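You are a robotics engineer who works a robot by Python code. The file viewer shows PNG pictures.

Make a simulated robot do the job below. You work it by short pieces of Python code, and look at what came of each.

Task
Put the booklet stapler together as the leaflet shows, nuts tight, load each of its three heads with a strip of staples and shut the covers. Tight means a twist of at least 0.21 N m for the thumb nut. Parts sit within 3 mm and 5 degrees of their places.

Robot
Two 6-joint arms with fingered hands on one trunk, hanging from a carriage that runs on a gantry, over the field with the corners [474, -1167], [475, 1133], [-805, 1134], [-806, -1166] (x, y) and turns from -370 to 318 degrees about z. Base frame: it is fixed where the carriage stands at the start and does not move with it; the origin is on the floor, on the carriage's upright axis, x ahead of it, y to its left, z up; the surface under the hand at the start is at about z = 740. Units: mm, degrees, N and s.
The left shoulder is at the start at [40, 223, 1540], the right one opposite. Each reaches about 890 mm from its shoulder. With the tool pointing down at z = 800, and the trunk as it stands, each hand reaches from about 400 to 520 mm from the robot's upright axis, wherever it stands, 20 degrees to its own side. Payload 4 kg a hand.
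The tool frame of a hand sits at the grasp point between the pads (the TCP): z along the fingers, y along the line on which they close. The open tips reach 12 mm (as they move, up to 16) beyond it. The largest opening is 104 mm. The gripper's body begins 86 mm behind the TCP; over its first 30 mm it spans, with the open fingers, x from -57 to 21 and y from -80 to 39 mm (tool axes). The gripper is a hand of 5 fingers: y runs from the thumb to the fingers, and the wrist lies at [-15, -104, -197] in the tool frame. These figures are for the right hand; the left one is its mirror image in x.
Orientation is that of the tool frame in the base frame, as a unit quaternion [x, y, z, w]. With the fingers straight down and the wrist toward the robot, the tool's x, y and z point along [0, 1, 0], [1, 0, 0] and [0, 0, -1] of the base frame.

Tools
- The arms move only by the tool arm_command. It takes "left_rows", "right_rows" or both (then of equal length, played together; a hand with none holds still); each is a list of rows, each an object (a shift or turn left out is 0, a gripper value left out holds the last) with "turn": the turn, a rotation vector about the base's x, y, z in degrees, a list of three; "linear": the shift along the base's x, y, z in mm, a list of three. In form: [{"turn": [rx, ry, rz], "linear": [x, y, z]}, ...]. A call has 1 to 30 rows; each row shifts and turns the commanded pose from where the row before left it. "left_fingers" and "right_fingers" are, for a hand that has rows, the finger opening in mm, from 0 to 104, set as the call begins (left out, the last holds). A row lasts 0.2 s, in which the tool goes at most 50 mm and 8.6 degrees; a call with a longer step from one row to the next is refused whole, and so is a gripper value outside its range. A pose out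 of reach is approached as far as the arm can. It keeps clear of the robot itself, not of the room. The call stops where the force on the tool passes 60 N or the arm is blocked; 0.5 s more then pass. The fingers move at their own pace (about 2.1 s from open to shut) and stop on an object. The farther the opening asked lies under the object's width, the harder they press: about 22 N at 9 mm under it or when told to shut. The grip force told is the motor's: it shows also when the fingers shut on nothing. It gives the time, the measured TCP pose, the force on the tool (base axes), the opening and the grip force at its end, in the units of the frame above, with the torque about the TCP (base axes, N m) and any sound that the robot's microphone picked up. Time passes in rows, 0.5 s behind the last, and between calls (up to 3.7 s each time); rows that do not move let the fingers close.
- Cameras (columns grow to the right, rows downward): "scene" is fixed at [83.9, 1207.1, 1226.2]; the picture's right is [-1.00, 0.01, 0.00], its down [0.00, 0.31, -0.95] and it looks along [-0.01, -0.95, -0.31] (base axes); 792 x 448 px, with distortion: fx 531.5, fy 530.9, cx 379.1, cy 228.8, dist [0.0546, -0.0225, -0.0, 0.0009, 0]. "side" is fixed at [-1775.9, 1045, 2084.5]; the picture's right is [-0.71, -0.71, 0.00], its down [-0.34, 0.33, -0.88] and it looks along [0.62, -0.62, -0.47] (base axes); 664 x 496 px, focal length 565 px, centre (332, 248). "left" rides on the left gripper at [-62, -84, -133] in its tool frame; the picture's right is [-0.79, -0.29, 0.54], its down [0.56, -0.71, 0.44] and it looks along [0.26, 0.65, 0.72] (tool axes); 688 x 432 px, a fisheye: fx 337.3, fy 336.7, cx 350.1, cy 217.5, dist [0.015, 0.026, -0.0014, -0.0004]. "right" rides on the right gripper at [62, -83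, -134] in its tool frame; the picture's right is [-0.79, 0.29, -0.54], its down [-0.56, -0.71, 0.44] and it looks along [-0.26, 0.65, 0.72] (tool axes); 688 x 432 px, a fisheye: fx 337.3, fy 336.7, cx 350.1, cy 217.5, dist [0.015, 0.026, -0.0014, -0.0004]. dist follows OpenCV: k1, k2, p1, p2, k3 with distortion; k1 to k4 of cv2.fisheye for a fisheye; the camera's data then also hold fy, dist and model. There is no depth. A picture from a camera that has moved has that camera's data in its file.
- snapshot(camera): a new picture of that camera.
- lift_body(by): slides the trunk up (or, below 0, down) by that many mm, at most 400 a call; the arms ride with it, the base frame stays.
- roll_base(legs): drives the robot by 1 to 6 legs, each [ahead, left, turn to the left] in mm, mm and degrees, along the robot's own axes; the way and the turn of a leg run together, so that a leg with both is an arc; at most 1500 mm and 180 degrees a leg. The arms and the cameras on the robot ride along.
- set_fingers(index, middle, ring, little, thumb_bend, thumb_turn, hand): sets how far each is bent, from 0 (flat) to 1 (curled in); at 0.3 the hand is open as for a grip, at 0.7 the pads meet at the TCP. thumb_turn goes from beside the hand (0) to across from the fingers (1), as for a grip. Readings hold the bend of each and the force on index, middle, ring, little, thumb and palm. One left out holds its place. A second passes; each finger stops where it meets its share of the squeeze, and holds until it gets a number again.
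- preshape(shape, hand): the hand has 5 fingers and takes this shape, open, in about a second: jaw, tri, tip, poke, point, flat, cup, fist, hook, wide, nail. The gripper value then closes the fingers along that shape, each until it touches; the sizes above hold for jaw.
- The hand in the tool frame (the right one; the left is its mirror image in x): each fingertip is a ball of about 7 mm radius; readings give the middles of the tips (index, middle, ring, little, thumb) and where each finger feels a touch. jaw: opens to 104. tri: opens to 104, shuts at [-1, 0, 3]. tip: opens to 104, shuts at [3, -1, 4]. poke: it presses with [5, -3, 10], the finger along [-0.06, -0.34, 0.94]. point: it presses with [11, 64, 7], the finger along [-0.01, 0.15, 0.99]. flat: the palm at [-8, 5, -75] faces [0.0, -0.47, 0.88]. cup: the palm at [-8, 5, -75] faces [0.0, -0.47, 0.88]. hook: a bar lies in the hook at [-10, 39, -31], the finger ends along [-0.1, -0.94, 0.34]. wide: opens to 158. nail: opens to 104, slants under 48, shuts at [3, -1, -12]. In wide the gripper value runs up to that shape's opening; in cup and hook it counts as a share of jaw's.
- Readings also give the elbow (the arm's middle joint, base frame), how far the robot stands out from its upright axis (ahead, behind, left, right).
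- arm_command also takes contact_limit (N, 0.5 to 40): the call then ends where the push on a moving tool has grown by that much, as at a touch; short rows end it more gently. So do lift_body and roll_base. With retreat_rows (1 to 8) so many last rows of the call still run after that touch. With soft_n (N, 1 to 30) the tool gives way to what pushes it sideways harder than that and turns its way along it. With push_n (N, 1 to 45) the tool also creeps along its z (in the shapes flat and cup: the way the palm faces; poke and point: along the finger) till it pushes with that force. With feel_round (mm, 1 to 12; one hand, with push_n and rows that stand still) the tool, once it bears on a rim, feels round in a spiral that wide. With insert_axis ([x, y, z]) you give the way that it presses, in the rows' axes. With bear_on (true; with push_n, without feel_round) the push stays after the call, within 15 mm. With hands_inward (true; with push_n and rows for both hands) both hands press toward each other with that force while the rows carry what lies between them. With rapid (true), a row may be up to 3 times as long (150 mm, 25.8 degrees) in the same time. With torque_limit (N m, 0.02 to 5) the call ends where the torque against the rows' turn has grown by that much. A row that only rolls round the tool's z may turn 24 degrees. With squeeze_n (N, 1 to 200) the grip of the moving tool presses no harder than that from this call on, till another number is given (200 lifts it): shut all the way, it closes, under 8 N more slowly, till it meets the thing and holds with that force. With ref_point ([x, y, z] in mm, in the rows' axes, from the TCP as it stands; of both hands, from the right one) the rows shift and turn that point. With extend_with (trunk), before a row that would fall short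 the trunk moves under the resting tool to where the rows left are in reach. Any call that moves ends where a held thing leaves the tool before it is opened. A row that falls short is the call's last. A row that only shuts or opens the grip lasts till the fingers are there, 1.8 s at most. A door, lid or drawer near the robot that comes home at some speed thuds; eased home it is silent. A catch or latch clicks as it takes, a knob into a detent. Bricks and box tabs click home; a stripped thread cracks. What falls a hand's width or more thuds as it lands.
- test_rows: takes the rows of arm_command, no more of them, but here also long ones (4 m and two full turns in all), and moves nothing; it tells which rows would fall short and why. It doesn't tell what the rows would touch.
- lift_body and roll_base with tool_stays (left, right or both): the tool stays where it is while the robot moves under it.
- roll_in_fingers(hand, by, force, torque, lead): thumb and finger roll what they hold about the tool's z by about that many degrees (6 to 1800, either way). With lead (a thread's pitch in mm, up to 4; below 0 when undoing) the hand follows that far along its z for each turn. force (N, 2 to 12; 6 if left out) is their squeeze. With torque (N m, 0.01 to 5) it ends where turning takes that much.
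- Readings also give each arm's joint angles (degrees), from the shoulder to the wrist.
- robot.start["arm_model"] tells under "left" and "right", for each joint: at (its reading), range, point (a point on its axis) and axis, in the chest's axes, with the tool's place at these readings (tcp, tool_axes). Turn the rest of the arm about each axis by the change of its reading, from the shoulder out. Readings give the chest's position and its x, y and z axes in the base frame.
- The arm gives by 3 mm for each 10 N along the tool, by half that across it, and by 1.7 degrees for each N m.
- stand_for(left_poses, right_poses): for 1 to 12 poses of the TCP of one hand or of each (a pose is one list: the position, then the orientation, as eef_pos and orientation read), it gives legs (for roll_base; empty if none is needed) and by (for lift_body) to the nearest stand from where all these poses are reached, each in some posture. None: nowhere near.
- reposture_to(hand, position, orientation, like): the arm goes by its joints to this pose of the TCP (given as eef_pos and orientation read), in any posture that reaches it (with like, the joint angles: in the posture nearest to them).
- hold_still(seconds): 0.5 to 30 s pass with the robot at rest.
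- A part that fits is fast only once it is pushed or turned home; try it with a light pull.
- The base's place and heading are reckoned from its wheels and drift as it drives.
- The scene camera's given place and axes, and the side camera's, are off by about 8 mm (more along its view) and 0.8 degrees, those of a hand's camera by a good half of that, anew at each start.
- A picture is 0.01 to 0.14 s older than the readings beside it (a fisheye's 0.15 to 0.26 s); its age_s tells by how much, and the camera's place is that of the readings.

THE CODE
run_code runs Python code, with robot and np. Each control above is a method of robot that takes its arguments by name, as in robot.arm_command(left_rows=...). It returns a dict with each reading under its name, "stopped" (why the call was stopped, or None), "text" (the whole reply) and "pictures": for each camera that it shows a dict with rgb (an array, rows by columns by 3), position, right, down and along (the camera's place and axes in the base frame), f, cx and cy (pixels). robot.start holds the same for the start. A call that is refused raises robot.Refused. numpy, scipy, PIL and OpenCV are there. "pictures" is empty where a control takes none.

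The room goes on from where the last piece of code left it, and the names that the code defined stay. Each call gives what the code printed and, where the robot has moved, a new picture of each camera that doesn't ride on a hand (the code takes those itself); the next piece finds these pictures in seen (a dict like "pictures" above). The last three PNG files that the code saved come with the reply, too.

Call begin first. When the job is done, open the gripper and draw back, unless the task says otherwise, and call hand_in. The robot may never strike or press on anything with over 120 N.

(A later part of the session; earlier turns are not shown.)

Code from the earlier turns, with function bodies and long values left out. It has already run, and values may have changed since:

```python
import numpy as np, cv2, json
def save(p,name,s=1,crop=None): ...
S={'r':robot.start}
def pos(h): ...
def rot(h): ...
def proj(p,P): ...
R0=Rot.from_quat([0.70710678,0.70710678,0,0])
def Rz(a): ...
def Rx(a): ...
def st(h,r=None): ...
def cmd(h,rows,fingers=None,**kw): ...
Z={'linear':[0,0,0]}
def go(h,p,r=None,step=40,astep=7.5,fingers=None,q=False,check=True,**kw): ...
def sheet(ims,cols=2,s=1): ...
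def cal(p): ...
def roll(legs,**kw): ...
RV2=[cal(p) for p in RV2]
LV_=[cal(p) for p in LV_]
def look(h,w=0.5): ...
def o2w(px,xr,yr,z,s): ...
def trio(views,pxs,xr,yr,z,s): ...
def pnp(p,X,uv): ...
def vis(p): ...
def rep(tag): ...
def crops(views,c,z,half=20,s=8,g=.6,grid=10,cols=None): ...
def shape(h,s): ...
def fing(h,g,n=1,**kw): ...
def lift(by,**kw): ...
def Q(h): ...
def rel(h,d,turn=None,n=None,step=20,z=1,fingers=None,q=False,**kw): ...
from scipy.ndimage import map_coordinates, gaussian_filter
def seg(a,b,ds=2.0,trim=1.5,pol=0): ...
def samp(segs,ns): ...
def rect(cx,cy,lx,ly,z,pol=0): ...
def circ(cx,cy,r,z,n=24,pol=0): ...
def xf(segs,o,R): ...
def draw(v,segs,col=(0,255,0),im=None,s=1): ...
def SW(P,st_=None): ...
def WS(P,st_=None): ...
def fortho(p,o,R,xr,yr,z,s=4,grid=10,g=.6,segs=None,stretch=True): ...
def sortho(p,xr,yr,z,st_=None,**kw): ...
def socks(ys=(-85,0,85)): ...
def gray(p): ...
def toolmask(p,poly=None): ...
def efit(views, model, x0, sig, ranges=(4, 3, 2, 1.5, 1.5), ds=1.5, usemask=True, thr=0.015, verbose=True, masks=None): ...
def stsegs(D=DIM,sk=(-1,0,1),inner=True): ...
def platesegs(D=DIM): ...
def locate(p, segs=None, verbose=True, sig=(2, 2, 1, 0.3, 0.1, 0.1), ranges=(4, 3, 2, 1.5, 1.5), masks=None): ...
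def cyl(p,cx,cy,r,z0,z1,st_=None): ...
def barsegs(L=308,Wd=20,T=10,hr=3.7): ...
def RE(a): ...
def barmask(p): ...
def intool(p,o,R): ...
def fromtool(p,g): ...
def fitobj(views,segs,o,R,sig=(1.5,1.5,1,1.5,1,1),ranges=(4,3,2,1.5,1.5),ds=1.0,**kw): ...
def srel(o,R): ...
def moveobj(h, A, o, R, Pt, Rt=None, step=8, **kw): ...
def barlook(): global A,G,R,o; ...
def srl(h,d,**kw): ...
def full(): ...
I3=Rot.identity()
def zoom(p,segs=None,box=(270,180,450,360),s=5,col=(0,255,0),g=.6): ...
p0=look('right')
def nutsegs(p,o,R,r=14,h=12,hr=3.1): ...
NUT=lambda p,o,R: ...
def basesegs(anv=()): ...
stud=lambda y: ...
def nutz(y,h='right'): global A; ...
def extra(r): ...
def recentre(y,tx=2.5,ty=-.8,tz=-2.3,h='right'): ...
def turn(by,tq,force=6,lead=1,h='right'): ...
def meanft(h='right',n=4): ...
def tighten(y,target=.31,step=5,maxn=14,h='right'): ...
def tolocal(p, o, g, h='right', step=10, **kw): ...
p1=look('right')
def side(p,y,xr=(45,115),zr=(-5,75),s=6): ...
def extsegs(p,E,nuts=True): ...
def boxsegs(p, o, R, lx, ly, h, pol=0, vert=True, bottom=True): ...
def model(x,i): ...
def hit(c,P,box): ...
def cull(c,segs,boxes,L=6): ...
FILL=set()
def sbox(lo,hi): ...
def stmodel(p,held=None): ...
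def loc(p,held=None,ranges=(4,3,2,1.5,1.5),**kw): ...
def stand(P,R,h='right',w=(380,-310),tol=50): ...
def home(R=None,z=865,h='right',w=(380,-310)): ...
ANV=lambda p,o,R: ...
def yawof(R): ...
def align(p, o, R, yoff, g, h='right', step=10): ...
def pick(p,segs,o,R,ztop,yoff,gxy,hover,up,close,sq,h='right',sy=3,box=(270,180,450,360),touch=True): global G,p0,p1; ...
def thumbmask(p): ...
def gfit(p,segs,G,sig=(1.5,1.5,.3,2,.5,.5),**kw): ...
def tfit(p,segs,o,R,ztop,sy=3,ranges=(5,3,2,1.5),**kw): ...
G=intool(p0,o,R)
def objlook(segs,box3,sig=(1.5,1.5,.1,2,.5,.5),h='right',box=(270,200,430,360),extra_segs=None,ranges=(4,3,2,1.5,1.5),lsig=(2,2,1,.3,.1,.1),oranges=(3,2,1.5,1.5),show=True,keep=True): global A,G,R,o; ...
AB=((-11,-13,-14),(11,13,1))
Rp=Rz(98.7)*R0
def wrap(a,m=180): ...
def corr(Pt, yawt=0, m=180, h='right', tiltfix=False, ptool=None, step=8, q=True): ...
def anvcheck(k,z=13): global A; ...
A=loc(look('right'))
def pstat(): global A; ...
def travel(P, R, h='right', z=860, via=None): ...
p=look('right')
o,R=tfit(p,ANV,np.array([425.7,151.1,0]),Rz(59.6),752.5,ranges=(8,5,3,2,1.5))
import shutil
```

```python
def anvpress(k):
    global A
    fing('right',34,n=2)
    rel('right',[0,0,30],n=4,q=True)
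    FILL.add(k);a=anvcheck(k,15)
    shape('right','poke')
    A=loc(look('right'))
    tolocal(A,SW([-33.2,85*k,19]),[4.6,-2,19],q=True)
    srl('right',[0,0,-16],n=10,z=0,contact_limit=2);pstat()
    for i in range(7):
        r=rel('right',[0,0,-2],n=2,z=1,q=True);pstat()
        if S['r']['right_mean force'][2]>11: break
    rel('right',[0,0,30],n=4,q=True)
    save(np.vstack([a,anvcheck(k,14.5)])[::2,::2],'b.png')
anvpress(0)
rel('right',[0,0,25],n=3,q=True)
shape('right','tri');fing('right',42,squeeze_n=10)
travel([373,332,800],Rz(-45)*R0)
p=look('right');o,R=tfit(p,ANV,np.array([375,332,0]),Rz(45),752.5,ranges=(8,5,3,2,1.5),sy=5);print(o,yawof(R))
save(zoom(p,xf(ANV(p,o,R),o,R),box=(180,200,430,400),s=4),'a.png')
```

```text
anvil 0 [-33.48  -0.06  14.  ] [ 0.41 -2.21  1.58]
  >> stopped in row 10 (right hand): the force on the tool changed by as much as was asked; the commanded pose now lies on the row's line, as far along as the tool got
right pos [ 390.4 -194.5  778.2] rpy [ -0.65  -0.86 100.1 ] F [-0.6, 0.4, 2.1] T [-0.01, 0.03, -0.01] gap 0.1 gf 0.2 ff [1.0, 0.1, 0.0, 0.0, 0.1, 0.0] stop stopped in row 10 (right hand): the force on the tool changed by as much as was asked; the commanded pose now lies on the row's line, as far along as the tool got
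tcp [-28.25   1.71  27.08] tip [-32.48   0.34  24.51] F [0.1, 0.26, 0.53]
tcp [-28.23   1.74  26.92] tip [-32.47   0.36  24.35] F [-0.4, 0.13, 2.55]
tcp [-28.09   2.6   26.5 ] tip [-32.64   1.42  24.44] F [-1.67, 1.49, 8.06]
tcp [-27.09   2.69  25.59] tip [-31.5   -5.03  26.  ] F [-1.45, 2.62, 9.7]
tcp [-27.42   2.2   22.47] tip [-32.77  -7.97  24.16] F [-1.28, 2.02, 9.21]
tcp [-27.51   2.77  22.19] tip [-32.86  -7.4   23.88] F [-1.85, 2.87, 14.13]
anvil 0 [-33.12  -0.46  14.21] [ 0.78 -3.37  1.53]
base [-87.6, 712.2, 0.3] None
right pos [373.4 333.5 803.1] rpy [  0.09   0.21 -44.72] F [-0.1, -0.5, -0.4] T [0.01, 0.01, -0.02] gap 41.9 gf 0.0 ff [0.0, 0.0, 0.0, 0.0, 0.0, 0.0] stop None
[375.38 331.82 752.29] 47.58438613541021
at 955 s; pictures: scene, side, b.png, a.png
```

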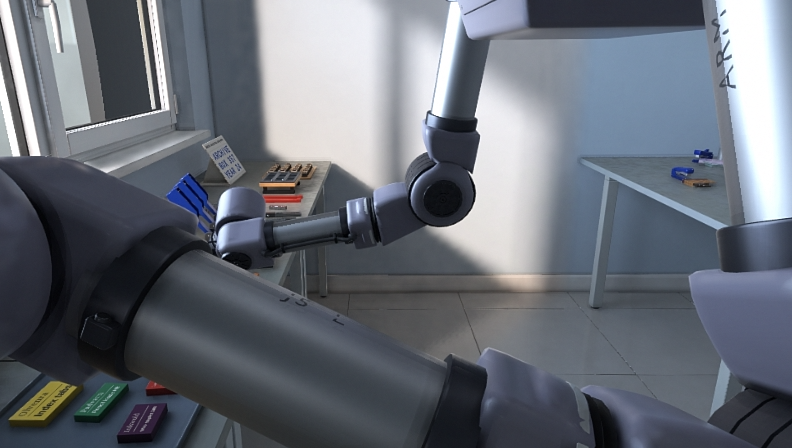

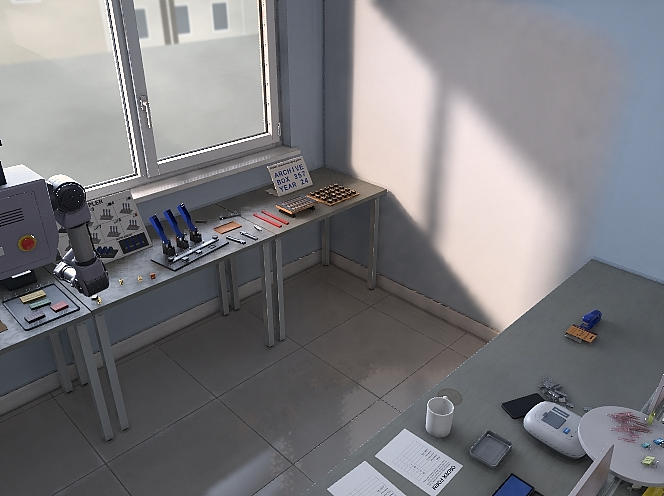

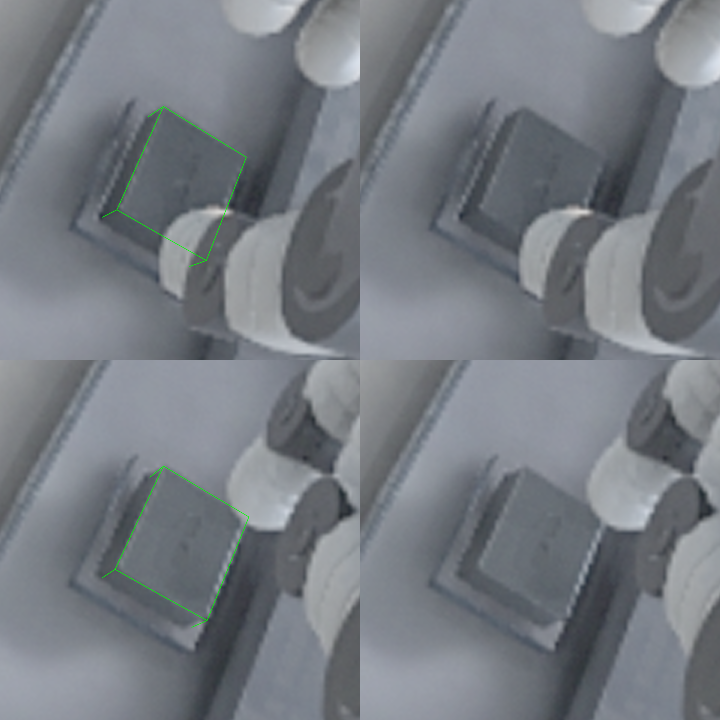

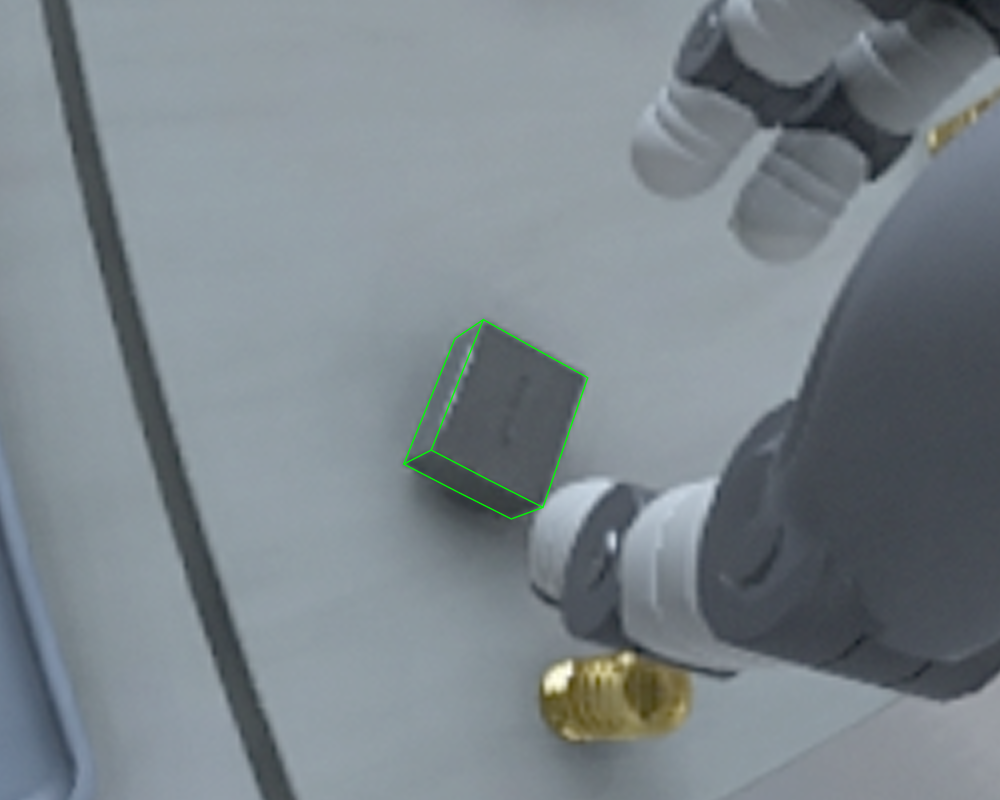

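```python
pick(p,ANV,o,R,752.5,-90,(-.8,-.7),16,3.0,10,10)
shutil.copy('a.png','b.png')
o,R=tfit(p0,ANV,*fromtool(p0,G),752.5);G=intool(p0,o,R)
travel(SW([-33.2,-85,50]),Rp)
objlook(ANV,AB,ranges=(8,5,3,2,1.5),lsig=(3,3,1,.5,.1,.1))
corr([-33.2,-85,26]);objlook(ANV,AB,show=False)
corr([-33.2,-85,22]);objlook(ANV,AB)
```

```text
hover [374.89 331.55 752.33] 47.502351477784046 [-0.5  -1.21 15.18]
  >> stopped in row 8 (right hand): the force on the tool changed by as much as was asked; the commanded pose now lies on the row's line, as far along as the tool got
right pos [377.3 330.9 752.6] rpy [  0.01  -0.26 -41.95] F [-0.6, -0.8, 0.7] T [-0.02, 0.0, 0.0] gap 42.2 gf 0.0 ff [0.0, 0.0, 0.0, 0.1, 0.5, 0.0] stop stopped in row 8 (right hand): the force on the tool changed by as much as was asked; the commanded pose now lies on the row's line, as far along as the tool got
right pos [376.1 331.3 754.9] rpy [  0.01  -0.26 -42.1 ] F [0.1, 0.3, 0.2] T [0.01, 0.0, -0.01] gap 18.9 gf 10.2 ff [6.0, 3.8, 0.0, 0.0, 9.5, 0.0] stop None
gripped [-0.58 -0.51  2.68] 0.2766868142346226 [[7.7, 15.9, 4.6], [-9.5, 17.4, 4.6], [-27.1, -4.8, -64.7], [-41.9, -7.5, -68.9], [0.2, -18.7, 2.9]]
right pos [376.7 330.6 784.8] rpy [  0.01  -0.26 -41.95] F [-0.1, 0.7, -0.3] T [-0.02, -0.02, 0.02] gap 18.5 gf 9.6 ff [5.2, 3.8, 0.0, 0.0, 9.0, 0.1] stop None
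lifted [-0.98 -0.18  2.94] [47.63 -3.59  3.18] [5.2, 3.8, 0.0, 0.1, 9.1, 0.0]
base [-96.5, -95.1, -0.4] None
base [47.2, -90.7, -0.1] None
right pos [ 400.6 -281.8  800.7] rpy [-0.02 -0.23 98.72] F [0.0, -0.4, -0.6] T [0.01, 0.01, 0.0] gap 19.4 gf 10.2 ff [5.5, 3.9, 0.1, 0.1, 9.4, 0.0] stop None
obj [-30.4  -87.11  47.01] [-179.79   -1.47    0.19] in tool [-0.89 -0.92  2.69] corr [-0.4   0.45  0.19 -0.17] F [0.09, 0.74, -0.64] ff [6.0, 3.2, 0.1, 0.0, 9.2, 0.0]
obj [-34.2  -84.89  25.72] [-179.33    0.47    0.01] in tool [-0.24 -0.98  2.68] corr [-1.74 -0.31 -0.61 -0.26] F [-0.21, -0.15, -0.63] ff [5.6, 3.7, 0.0, 0.0, 9.5, 0.0]
obj [-33.01 -84.83  22.1 ] [-179.9     0.49    0.11] in tool [-0.22 -1.22  2.67] corr [-1.51 -0.91  0.72 -0.16] F [0.0, 0.18, -0.73] ff [5.7, 3.8, 0.0, 0.0, 9.4, 0.0]
at 982 s; pictures: scene, side, b.png, a.png
```

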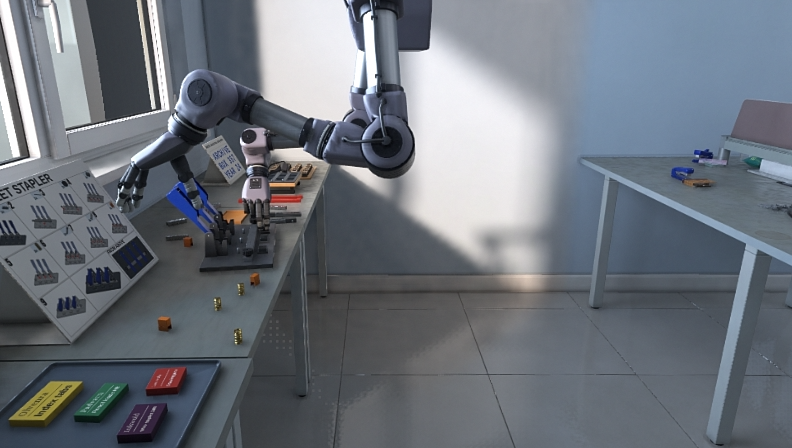

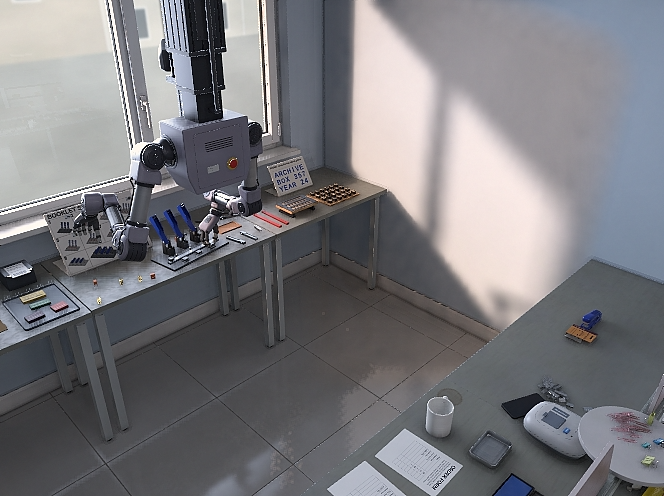

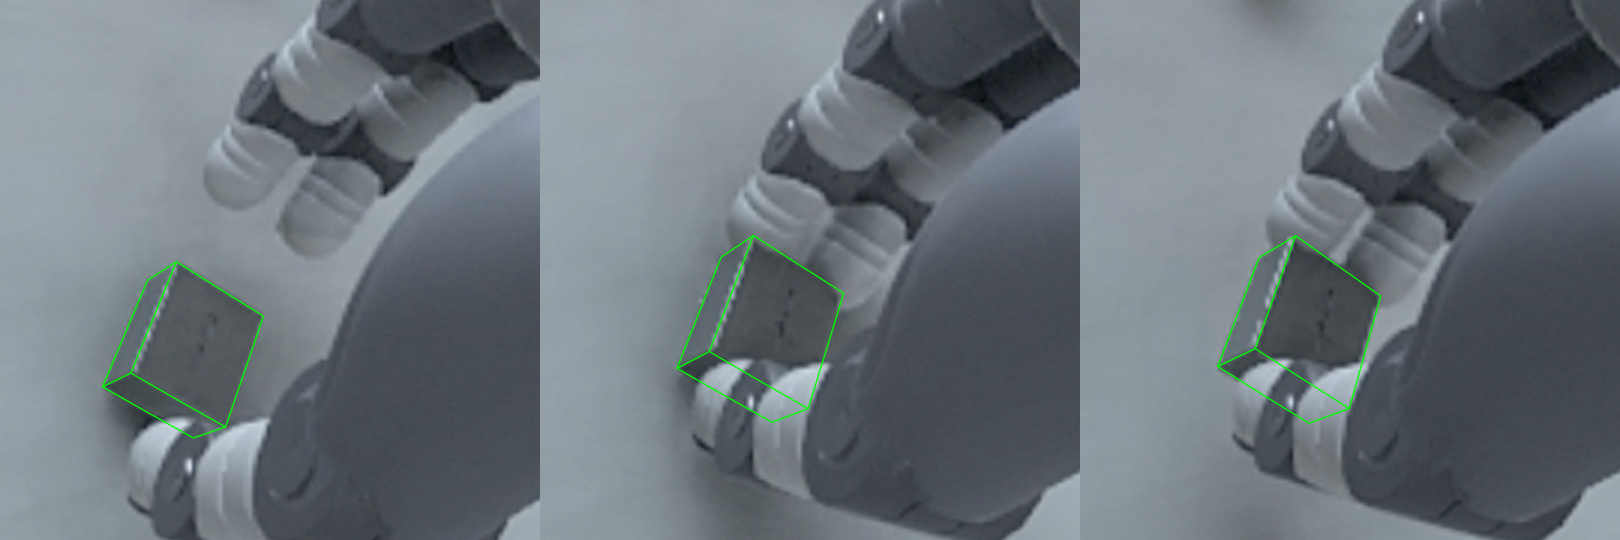

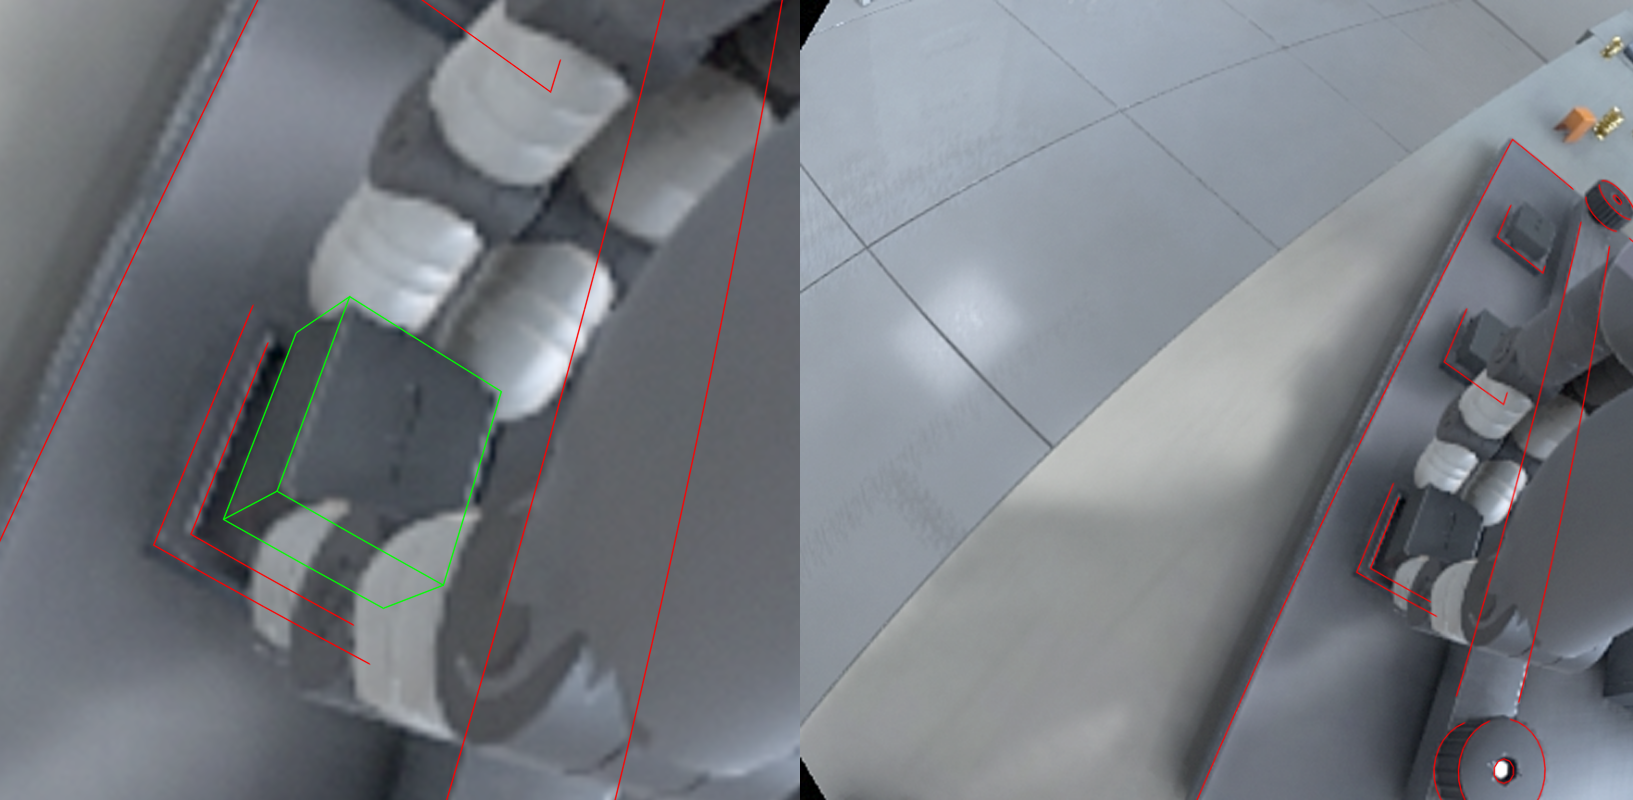

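```python
r=cmd('right',[Z]*3,push_n=4,feel_round=1.5);st('right')
objlook(ANV,AB,sig=(1.5,1.5,.1,2,2,2))
if WS(o)[2]<18.5: anvpress(-1)
```

```text
>> the right tool went since the first touch: [-0.5, -0.4, -1.5]
right pos [ 396.7 -282.3  769.2] rpy [-0.45 -1.46 98.5 ] F [0.5, 0.1, -0.5] T [-0.03, 0.0, 0.0] gap 18.7 gf 9.8 ff [5.6, 3.5, 0.1, 0.1, 9.5, 0.0] stop None
obj [-33.48 -85.07  15.16] [179.09   5.12   1.8 ] in tool [-0.28 -0.68  2.71] corr [-1.58 -1.48  0.32 -0.1 ] F [0.27, -0.32, -0.44] ff [5.5, 3.7, 0.0, 0.1, 9.4, 0.1]
anvil -1 [-33.62 -85.03  14.36] [ 0.16 -2.7   1.73]
  >> stopped in row 9 (right hand): the force on the tool changed by as much as was asked; the commanded pose now lies on the row's line, as far along as the tool got
right pos [ 402.2 -279.6  778. ] rpy [-0.45 -1.46 98.38] F [0.3, 0.2, 0.2] T [-0.02, -0.02, 0.02] gap 0.1 gf 0.1 ff [0.0, 0.0, 0.1, 0.1, 0.0, 0.1] stop stopped in row 9 (right hand): the force on the tool changed by as much as was asked; the commanded pose now lies on the row's line, as far along as the tool got
tcp [-27.61 -83.23  27.06] tip [-32.19 -84.96  25.07] F [0.3, -0.16, -0.31]
tcp [-27.56 -83.03  27.02] tip [-32.44 -83.24  24.37] F [-0.28, 0.28, 2.38]
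tcp [-27.46 -82.57  26.48] tip [-32.13 -84.44  22.48] F [-1.55, 0.46, 7.78]
tcp [-27.37 -82.11  26.12] tip [-32.25 -83.82  23.23] F [-1.74, -0.19, 12.06]
anvil -1 [-33.42 -85.2   14.78] [-0.17 -3.33  2.27]
at 1015 s; pictures: scene, side, a.png, b.png
```

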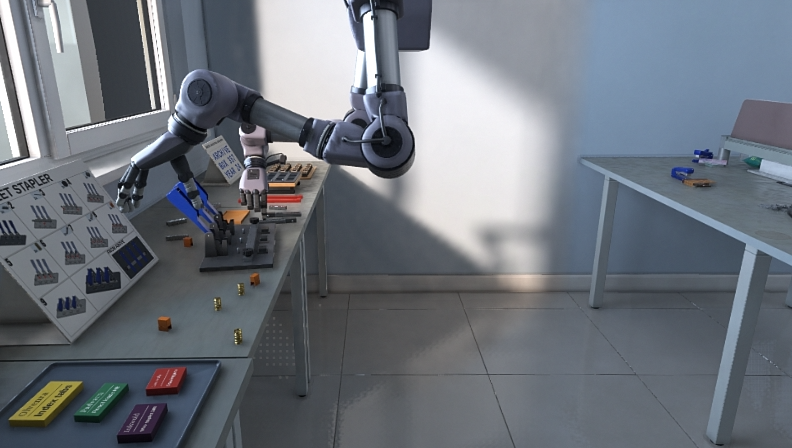

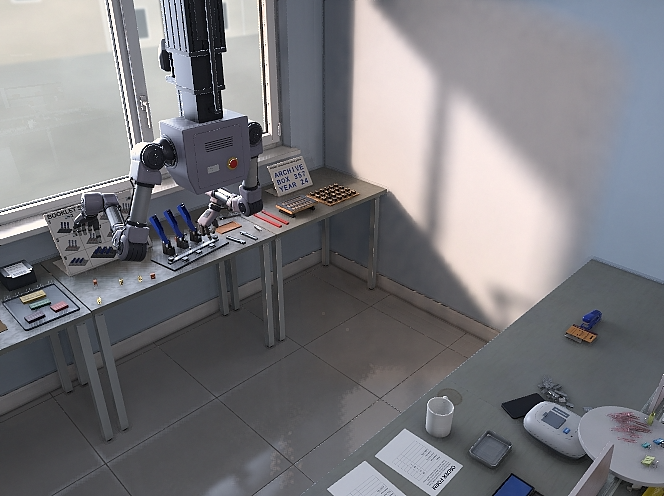

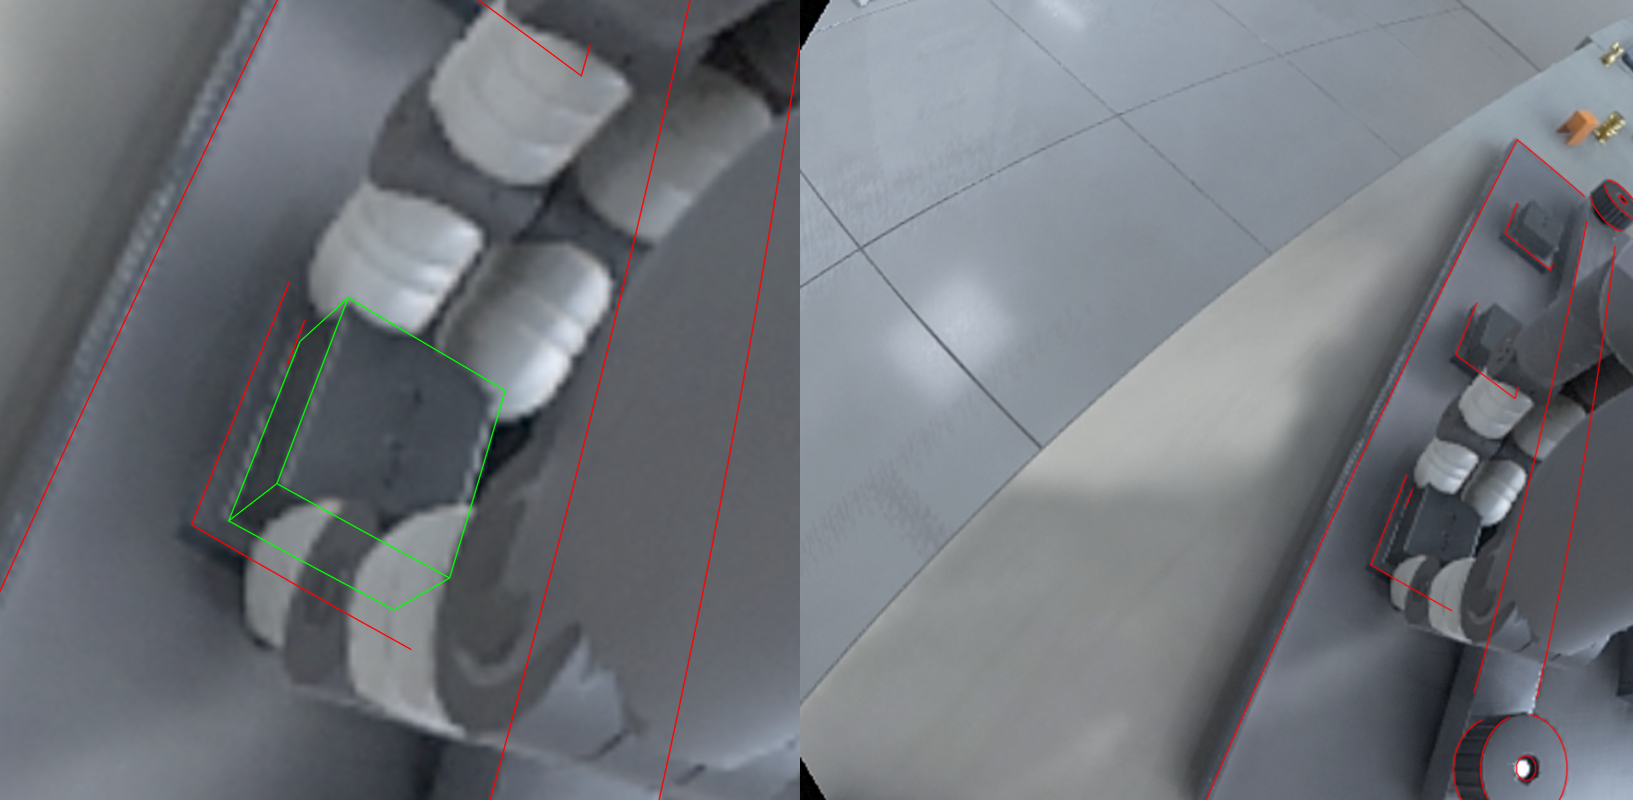

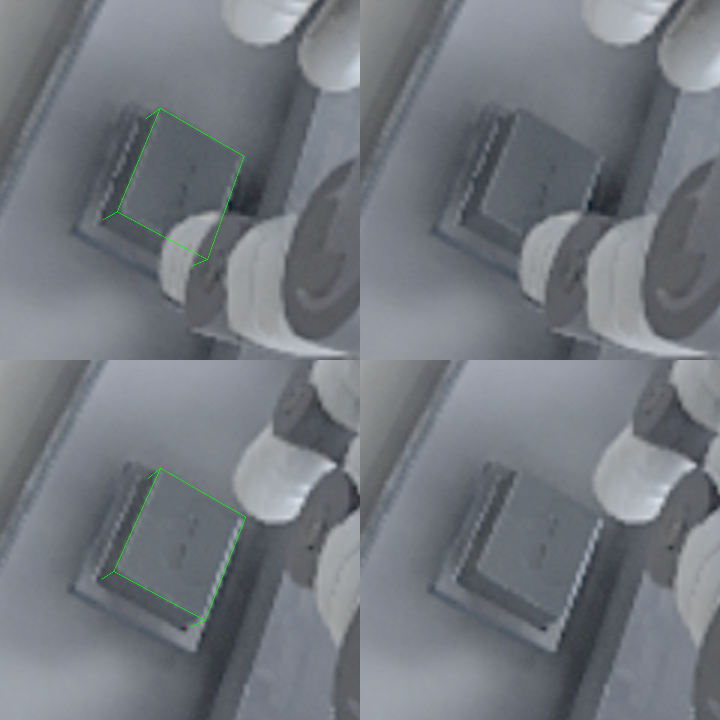

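```python
def chan(p,kind):
    q=dict(p);im=p['rgb'].astype(float)+8
    q['g']=gaussian_filter(np.log((im[...,0]+im[...,1])/2)-np.log(im[...,2]),.6) if kind=='y' else gaussian_filter(np.log(im[...,0])-np.log(im[...,2]),.6)
    return q
def cylsil(p,o,R,r,h,pol=1):
    c=R.inv().apply(p['position']-o);a0=np.arctan2(c[1],c[0]);pt=lambda a,z:(r*np.cos(a),r*np.sin(a),z)
    arc=lambda A,z:[(pt(a,z),pt(a+np.pi/8,z),pol) for a in a0+A]
    return arc(np.pi/2+np.arange(8)*np.pi/8,0)+arc(-np.pi/2+np.arange(8)*np.pi/8,-h)+[(pt(a0-np.pi/2,0),pt(a0-np.pi/2,-h),pol),(pt(a0+np.pi/2,-h),pt(a0+np.pi/2,0),pol)]
VV=[chan(v,'y') for v in [LV_[4],LV_[5],LV_[7],LV_[8],LV_[12],RV2[2],RV2[3],RV2[4],RV2[8],RV2[6]]]
o0=np.array([403,195.5,765.])
def model(x,i): return xf(cylsil(VV[i],o0,I3,x[0],x[1]),x[2:5]+x[5+3*i:8+3*i],I3)
x=efit(VV,model,[6.7,26,*o0]+[0,0,0]*len(VV),[1,2,2,2,3]+[.8,.8,.7]*len(VV),ds=.8,usemask=False,verbose=False,ranges=(4,3,2,1.5));print(x[:5])
ims=[]
for i in range(len(VV)):
    uv=proj(VV[i],o0-[0,0,12])[0].astype(int);ims.append(zoom(VV[i],model(x,i),box=(max(uv[0]-28,0),max(uv[1]-28,0),uv[0]+28,uv[1]+28),s=5))
save(sheet([cv2.resize(i,(280,280)) for i in ims],5),'b.png')
SD=x[:2];SZ=x[4]
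rel('right',[0,0,25],n=3,q=True)
shape('right','tri');fing('right',32,squeeze_n=6)
travel([373,119,812],Rp)
p=look('right');save(zoom(p,None,box=(180,200,430,400),s=4),'a.png')
```

```text
[  6.35  19.26 402.68 195.09 762.32]
base [45.9, 324.4, 0.2] None
right pos [373.4 120.6 812.8] rpy [ 0.22 -0.13 98.26] F [0.1, -0.6, -1.1] T [-0.01, -0.03, 0.02] gap 31.3 gf 0.0 ff [0.0, 0.1, 0.0, 0.0, 0.1, 0.0] stop None
at 1025 s; pictures: scene, side, b.png, a.png
```

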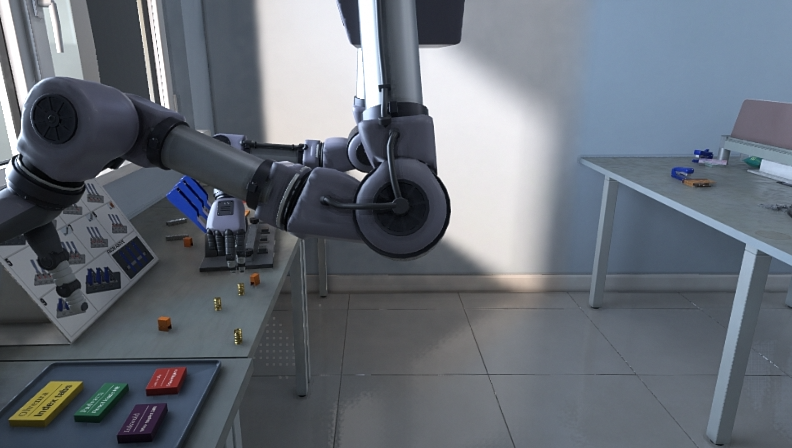

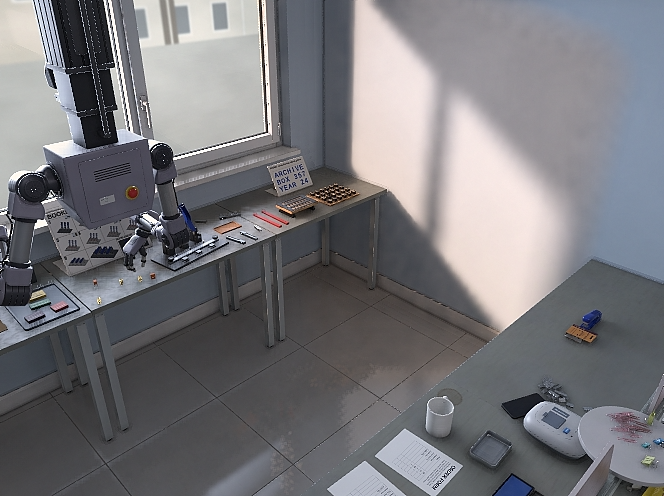

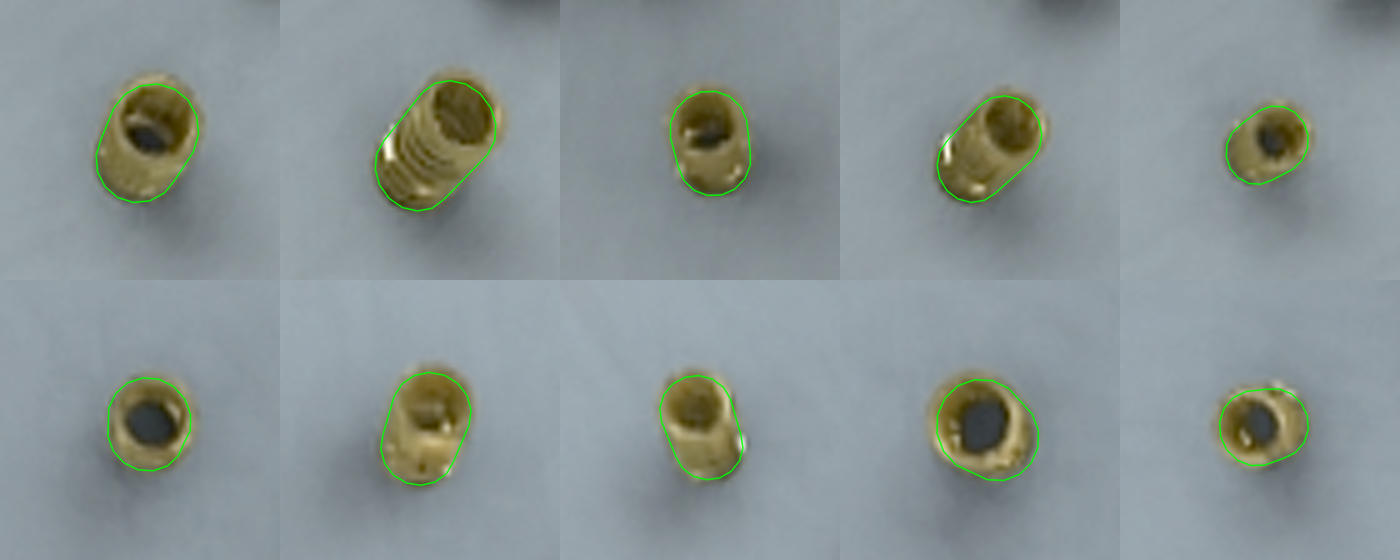

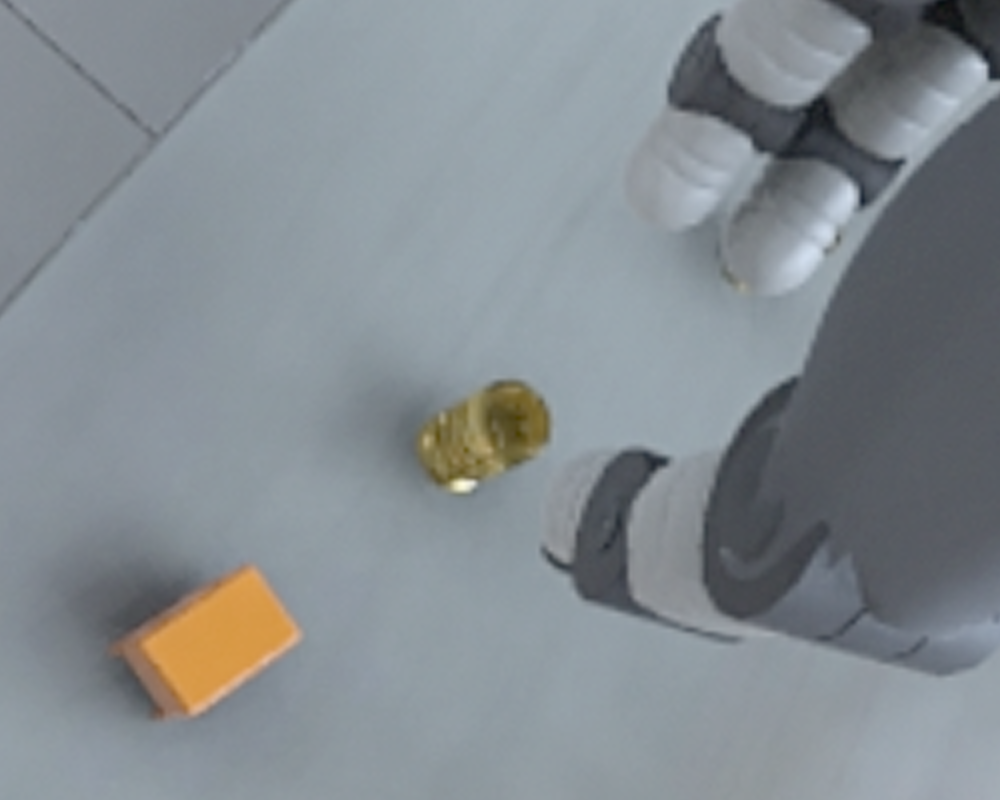

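```python
def chan(p,kind):
    q=dict(p);im=p['rgb'].astype(float)
    q['g']=gaussian_filter(((im[...,0]+im[...,1])/2-im[...,2])/80,.6) if kind=='y' else gaussian_filter((im[...,0]-im[...,2])/150,.6)
    return q
VV=[chan(v,'y') for v in VV]
x=efit(VV,model,[6.7,24,*o0]+[0,0,0]*len(VV),[1,2,2,2,3]+[.8,.8,.7]*len(VV),ds=.8,usemask=False,verbose=False,ranges=(4,3,2,1.5));print(x[:5])
SD=x[:2];SZ=x[4]
SPR=lambda p,o,R: cylsil(p,o,R,*SD)
def sfit(p,o,**kw): return tfit(chan(p,'y'),SPR,o,I3,SZ,sy=.01,**kw)
o,R=sfit(p,np.array([372.5,122,0]),ranges=(8,5,3,2,1.5));print(o)
a=zoom(p,xf(SPR(p,o,R),o,R),box=(270,230,400,360),s=5)
tolocal(p,o,[-.8,-.5,19],q=True)
p=look('right');o,R=sfit(p,o);print(o,intool(p,o,R)[0])
save(np.hstack([a,zoom(p,xf(SPR(p,o,R),o,R),box=(270,230,400,360),s=5)]),'a.png')
```

```text
[  6.65  21.54 402.86 195.06 765.06]
[372.11 120.64 764.87]
[372.05 120.1  764.95] [-0.74  1.01 18.45]
at 1027 s; pictures: scene, side, a.png
```

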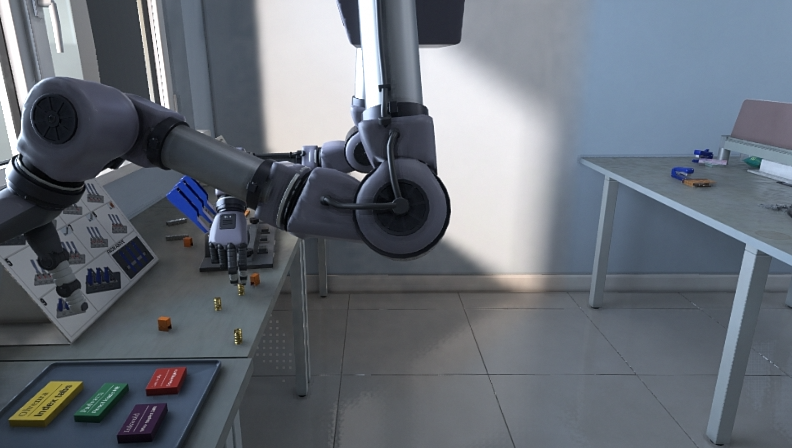

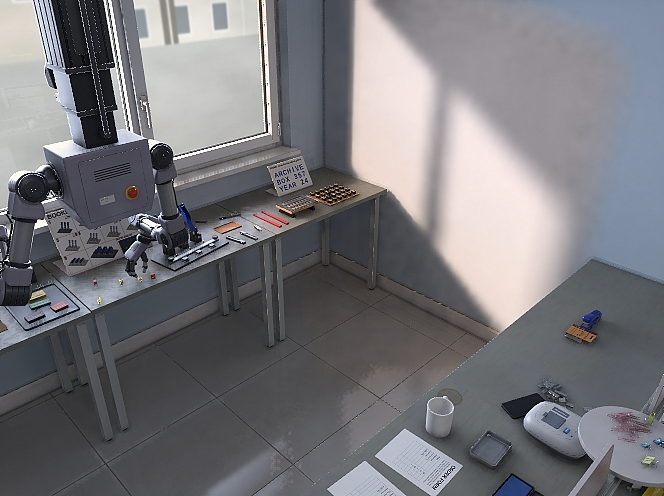

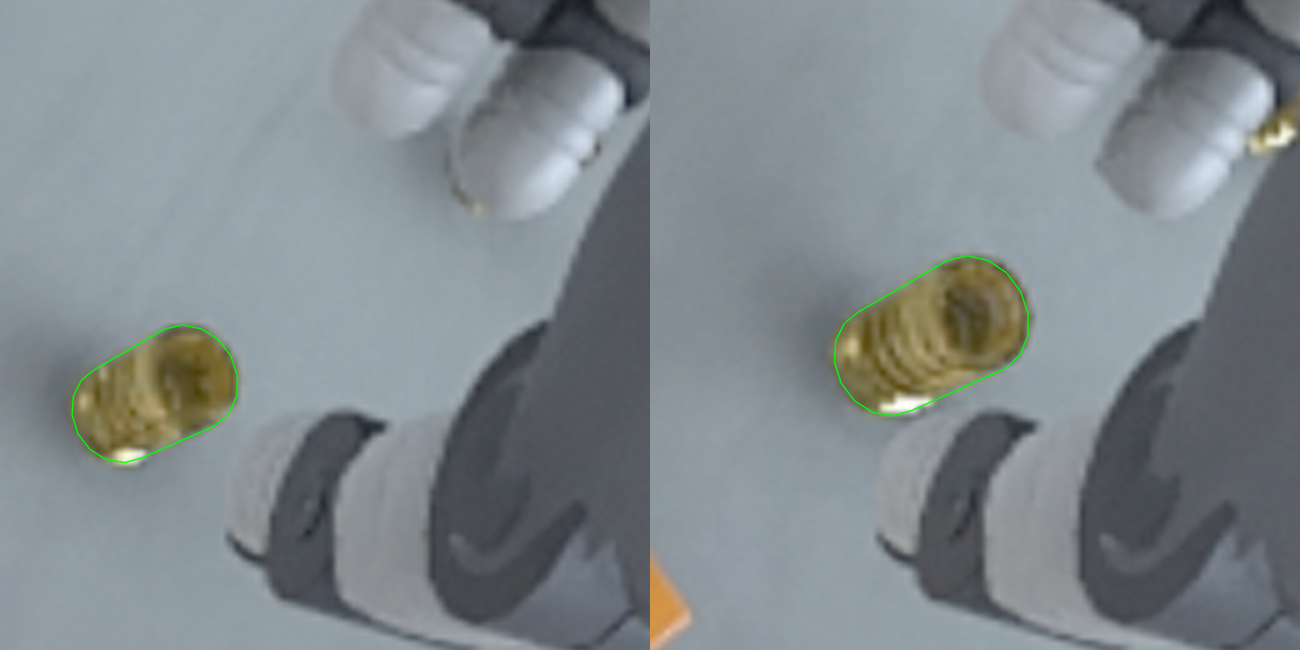

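```python
def springgrip():
    global G,p0,p1,o,R
    tolocal(p,o,[-.8,.8,-4],q=True,step=6)
    q=look('right');o,R=sfit(q,o);print('before',intool(q,o,R)[0]);a=zoom(q,xf(SPR(q,o,R),o,R),box=(290,220,420,350),s=4)
    fing('right',0,n=5,squeeze_n=6);st('right')
    p0=look('right');o,R=sfit(p0,o);G=intool(p0,o,R);print('gripped',G[0],p0['tips'])
    b=zoom(p0,xf(SPR(p0,o,R),o,R),box=(290,220,420,350),s=4)
    rel('right',[0,0,30],n=5)
    p1=look('right');o,R=gfit(chan(p1,'y'),SPR,G,sig=(1.5,1.5,.2,.01,3,3));print('lifted',intool(p1,o,R)[0],R.as_euler('ZYX',degrees=True))
    save(np.hstack([a,b,zoom(p1,xf(SPR(p1,o,R),o,R),box=(290,220,420,350),s=4)]),'b.png')
springgrip()
```

```text
before [-0.94  1.32 -3.3 ]
right pos [370.6 119.2 761.7] rpy [ 0.11 -0.01 98.26] F [-0.8, -0.4, -0.9] T [0.02, -0.01, 0.0] gap 3.3 gf 6.0 ff [3.1, 4.0, 0.0, 0.1, 6.3, 0.0] stop None
gripped [-0.5   0.76 -3.39] [[5.8, 9.9, 4.0], [-10.5, 7.8, 4.6], [-26.6, -4.3, -64.8], [-42.8, -7.6, -70.1], [-0.3, -9.5, 3.1]]
right pos [370.3 118.8 791.6] rpy [ 0.11 -0.01 98.26] F [0.9, 0.3, 0.7] T [-0.02, -0.01, -0.01] gap 3.3 gf 6.0 ff [3.1, 3.9, 0.0, 0.0, 6.1, 0.0] stop None
efit n [61] of [116] med px 0.11 x [-0.16 -0.44  0.   -0.    0.08 -3.41] sd [0.17 0.25 0.2  0.01 0.65 1.22]
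lifted [-0.28  0.35 -3.39] [ 0.    0.08 -3.41]
at 1033 s; pictures: scene, side, b.png
```

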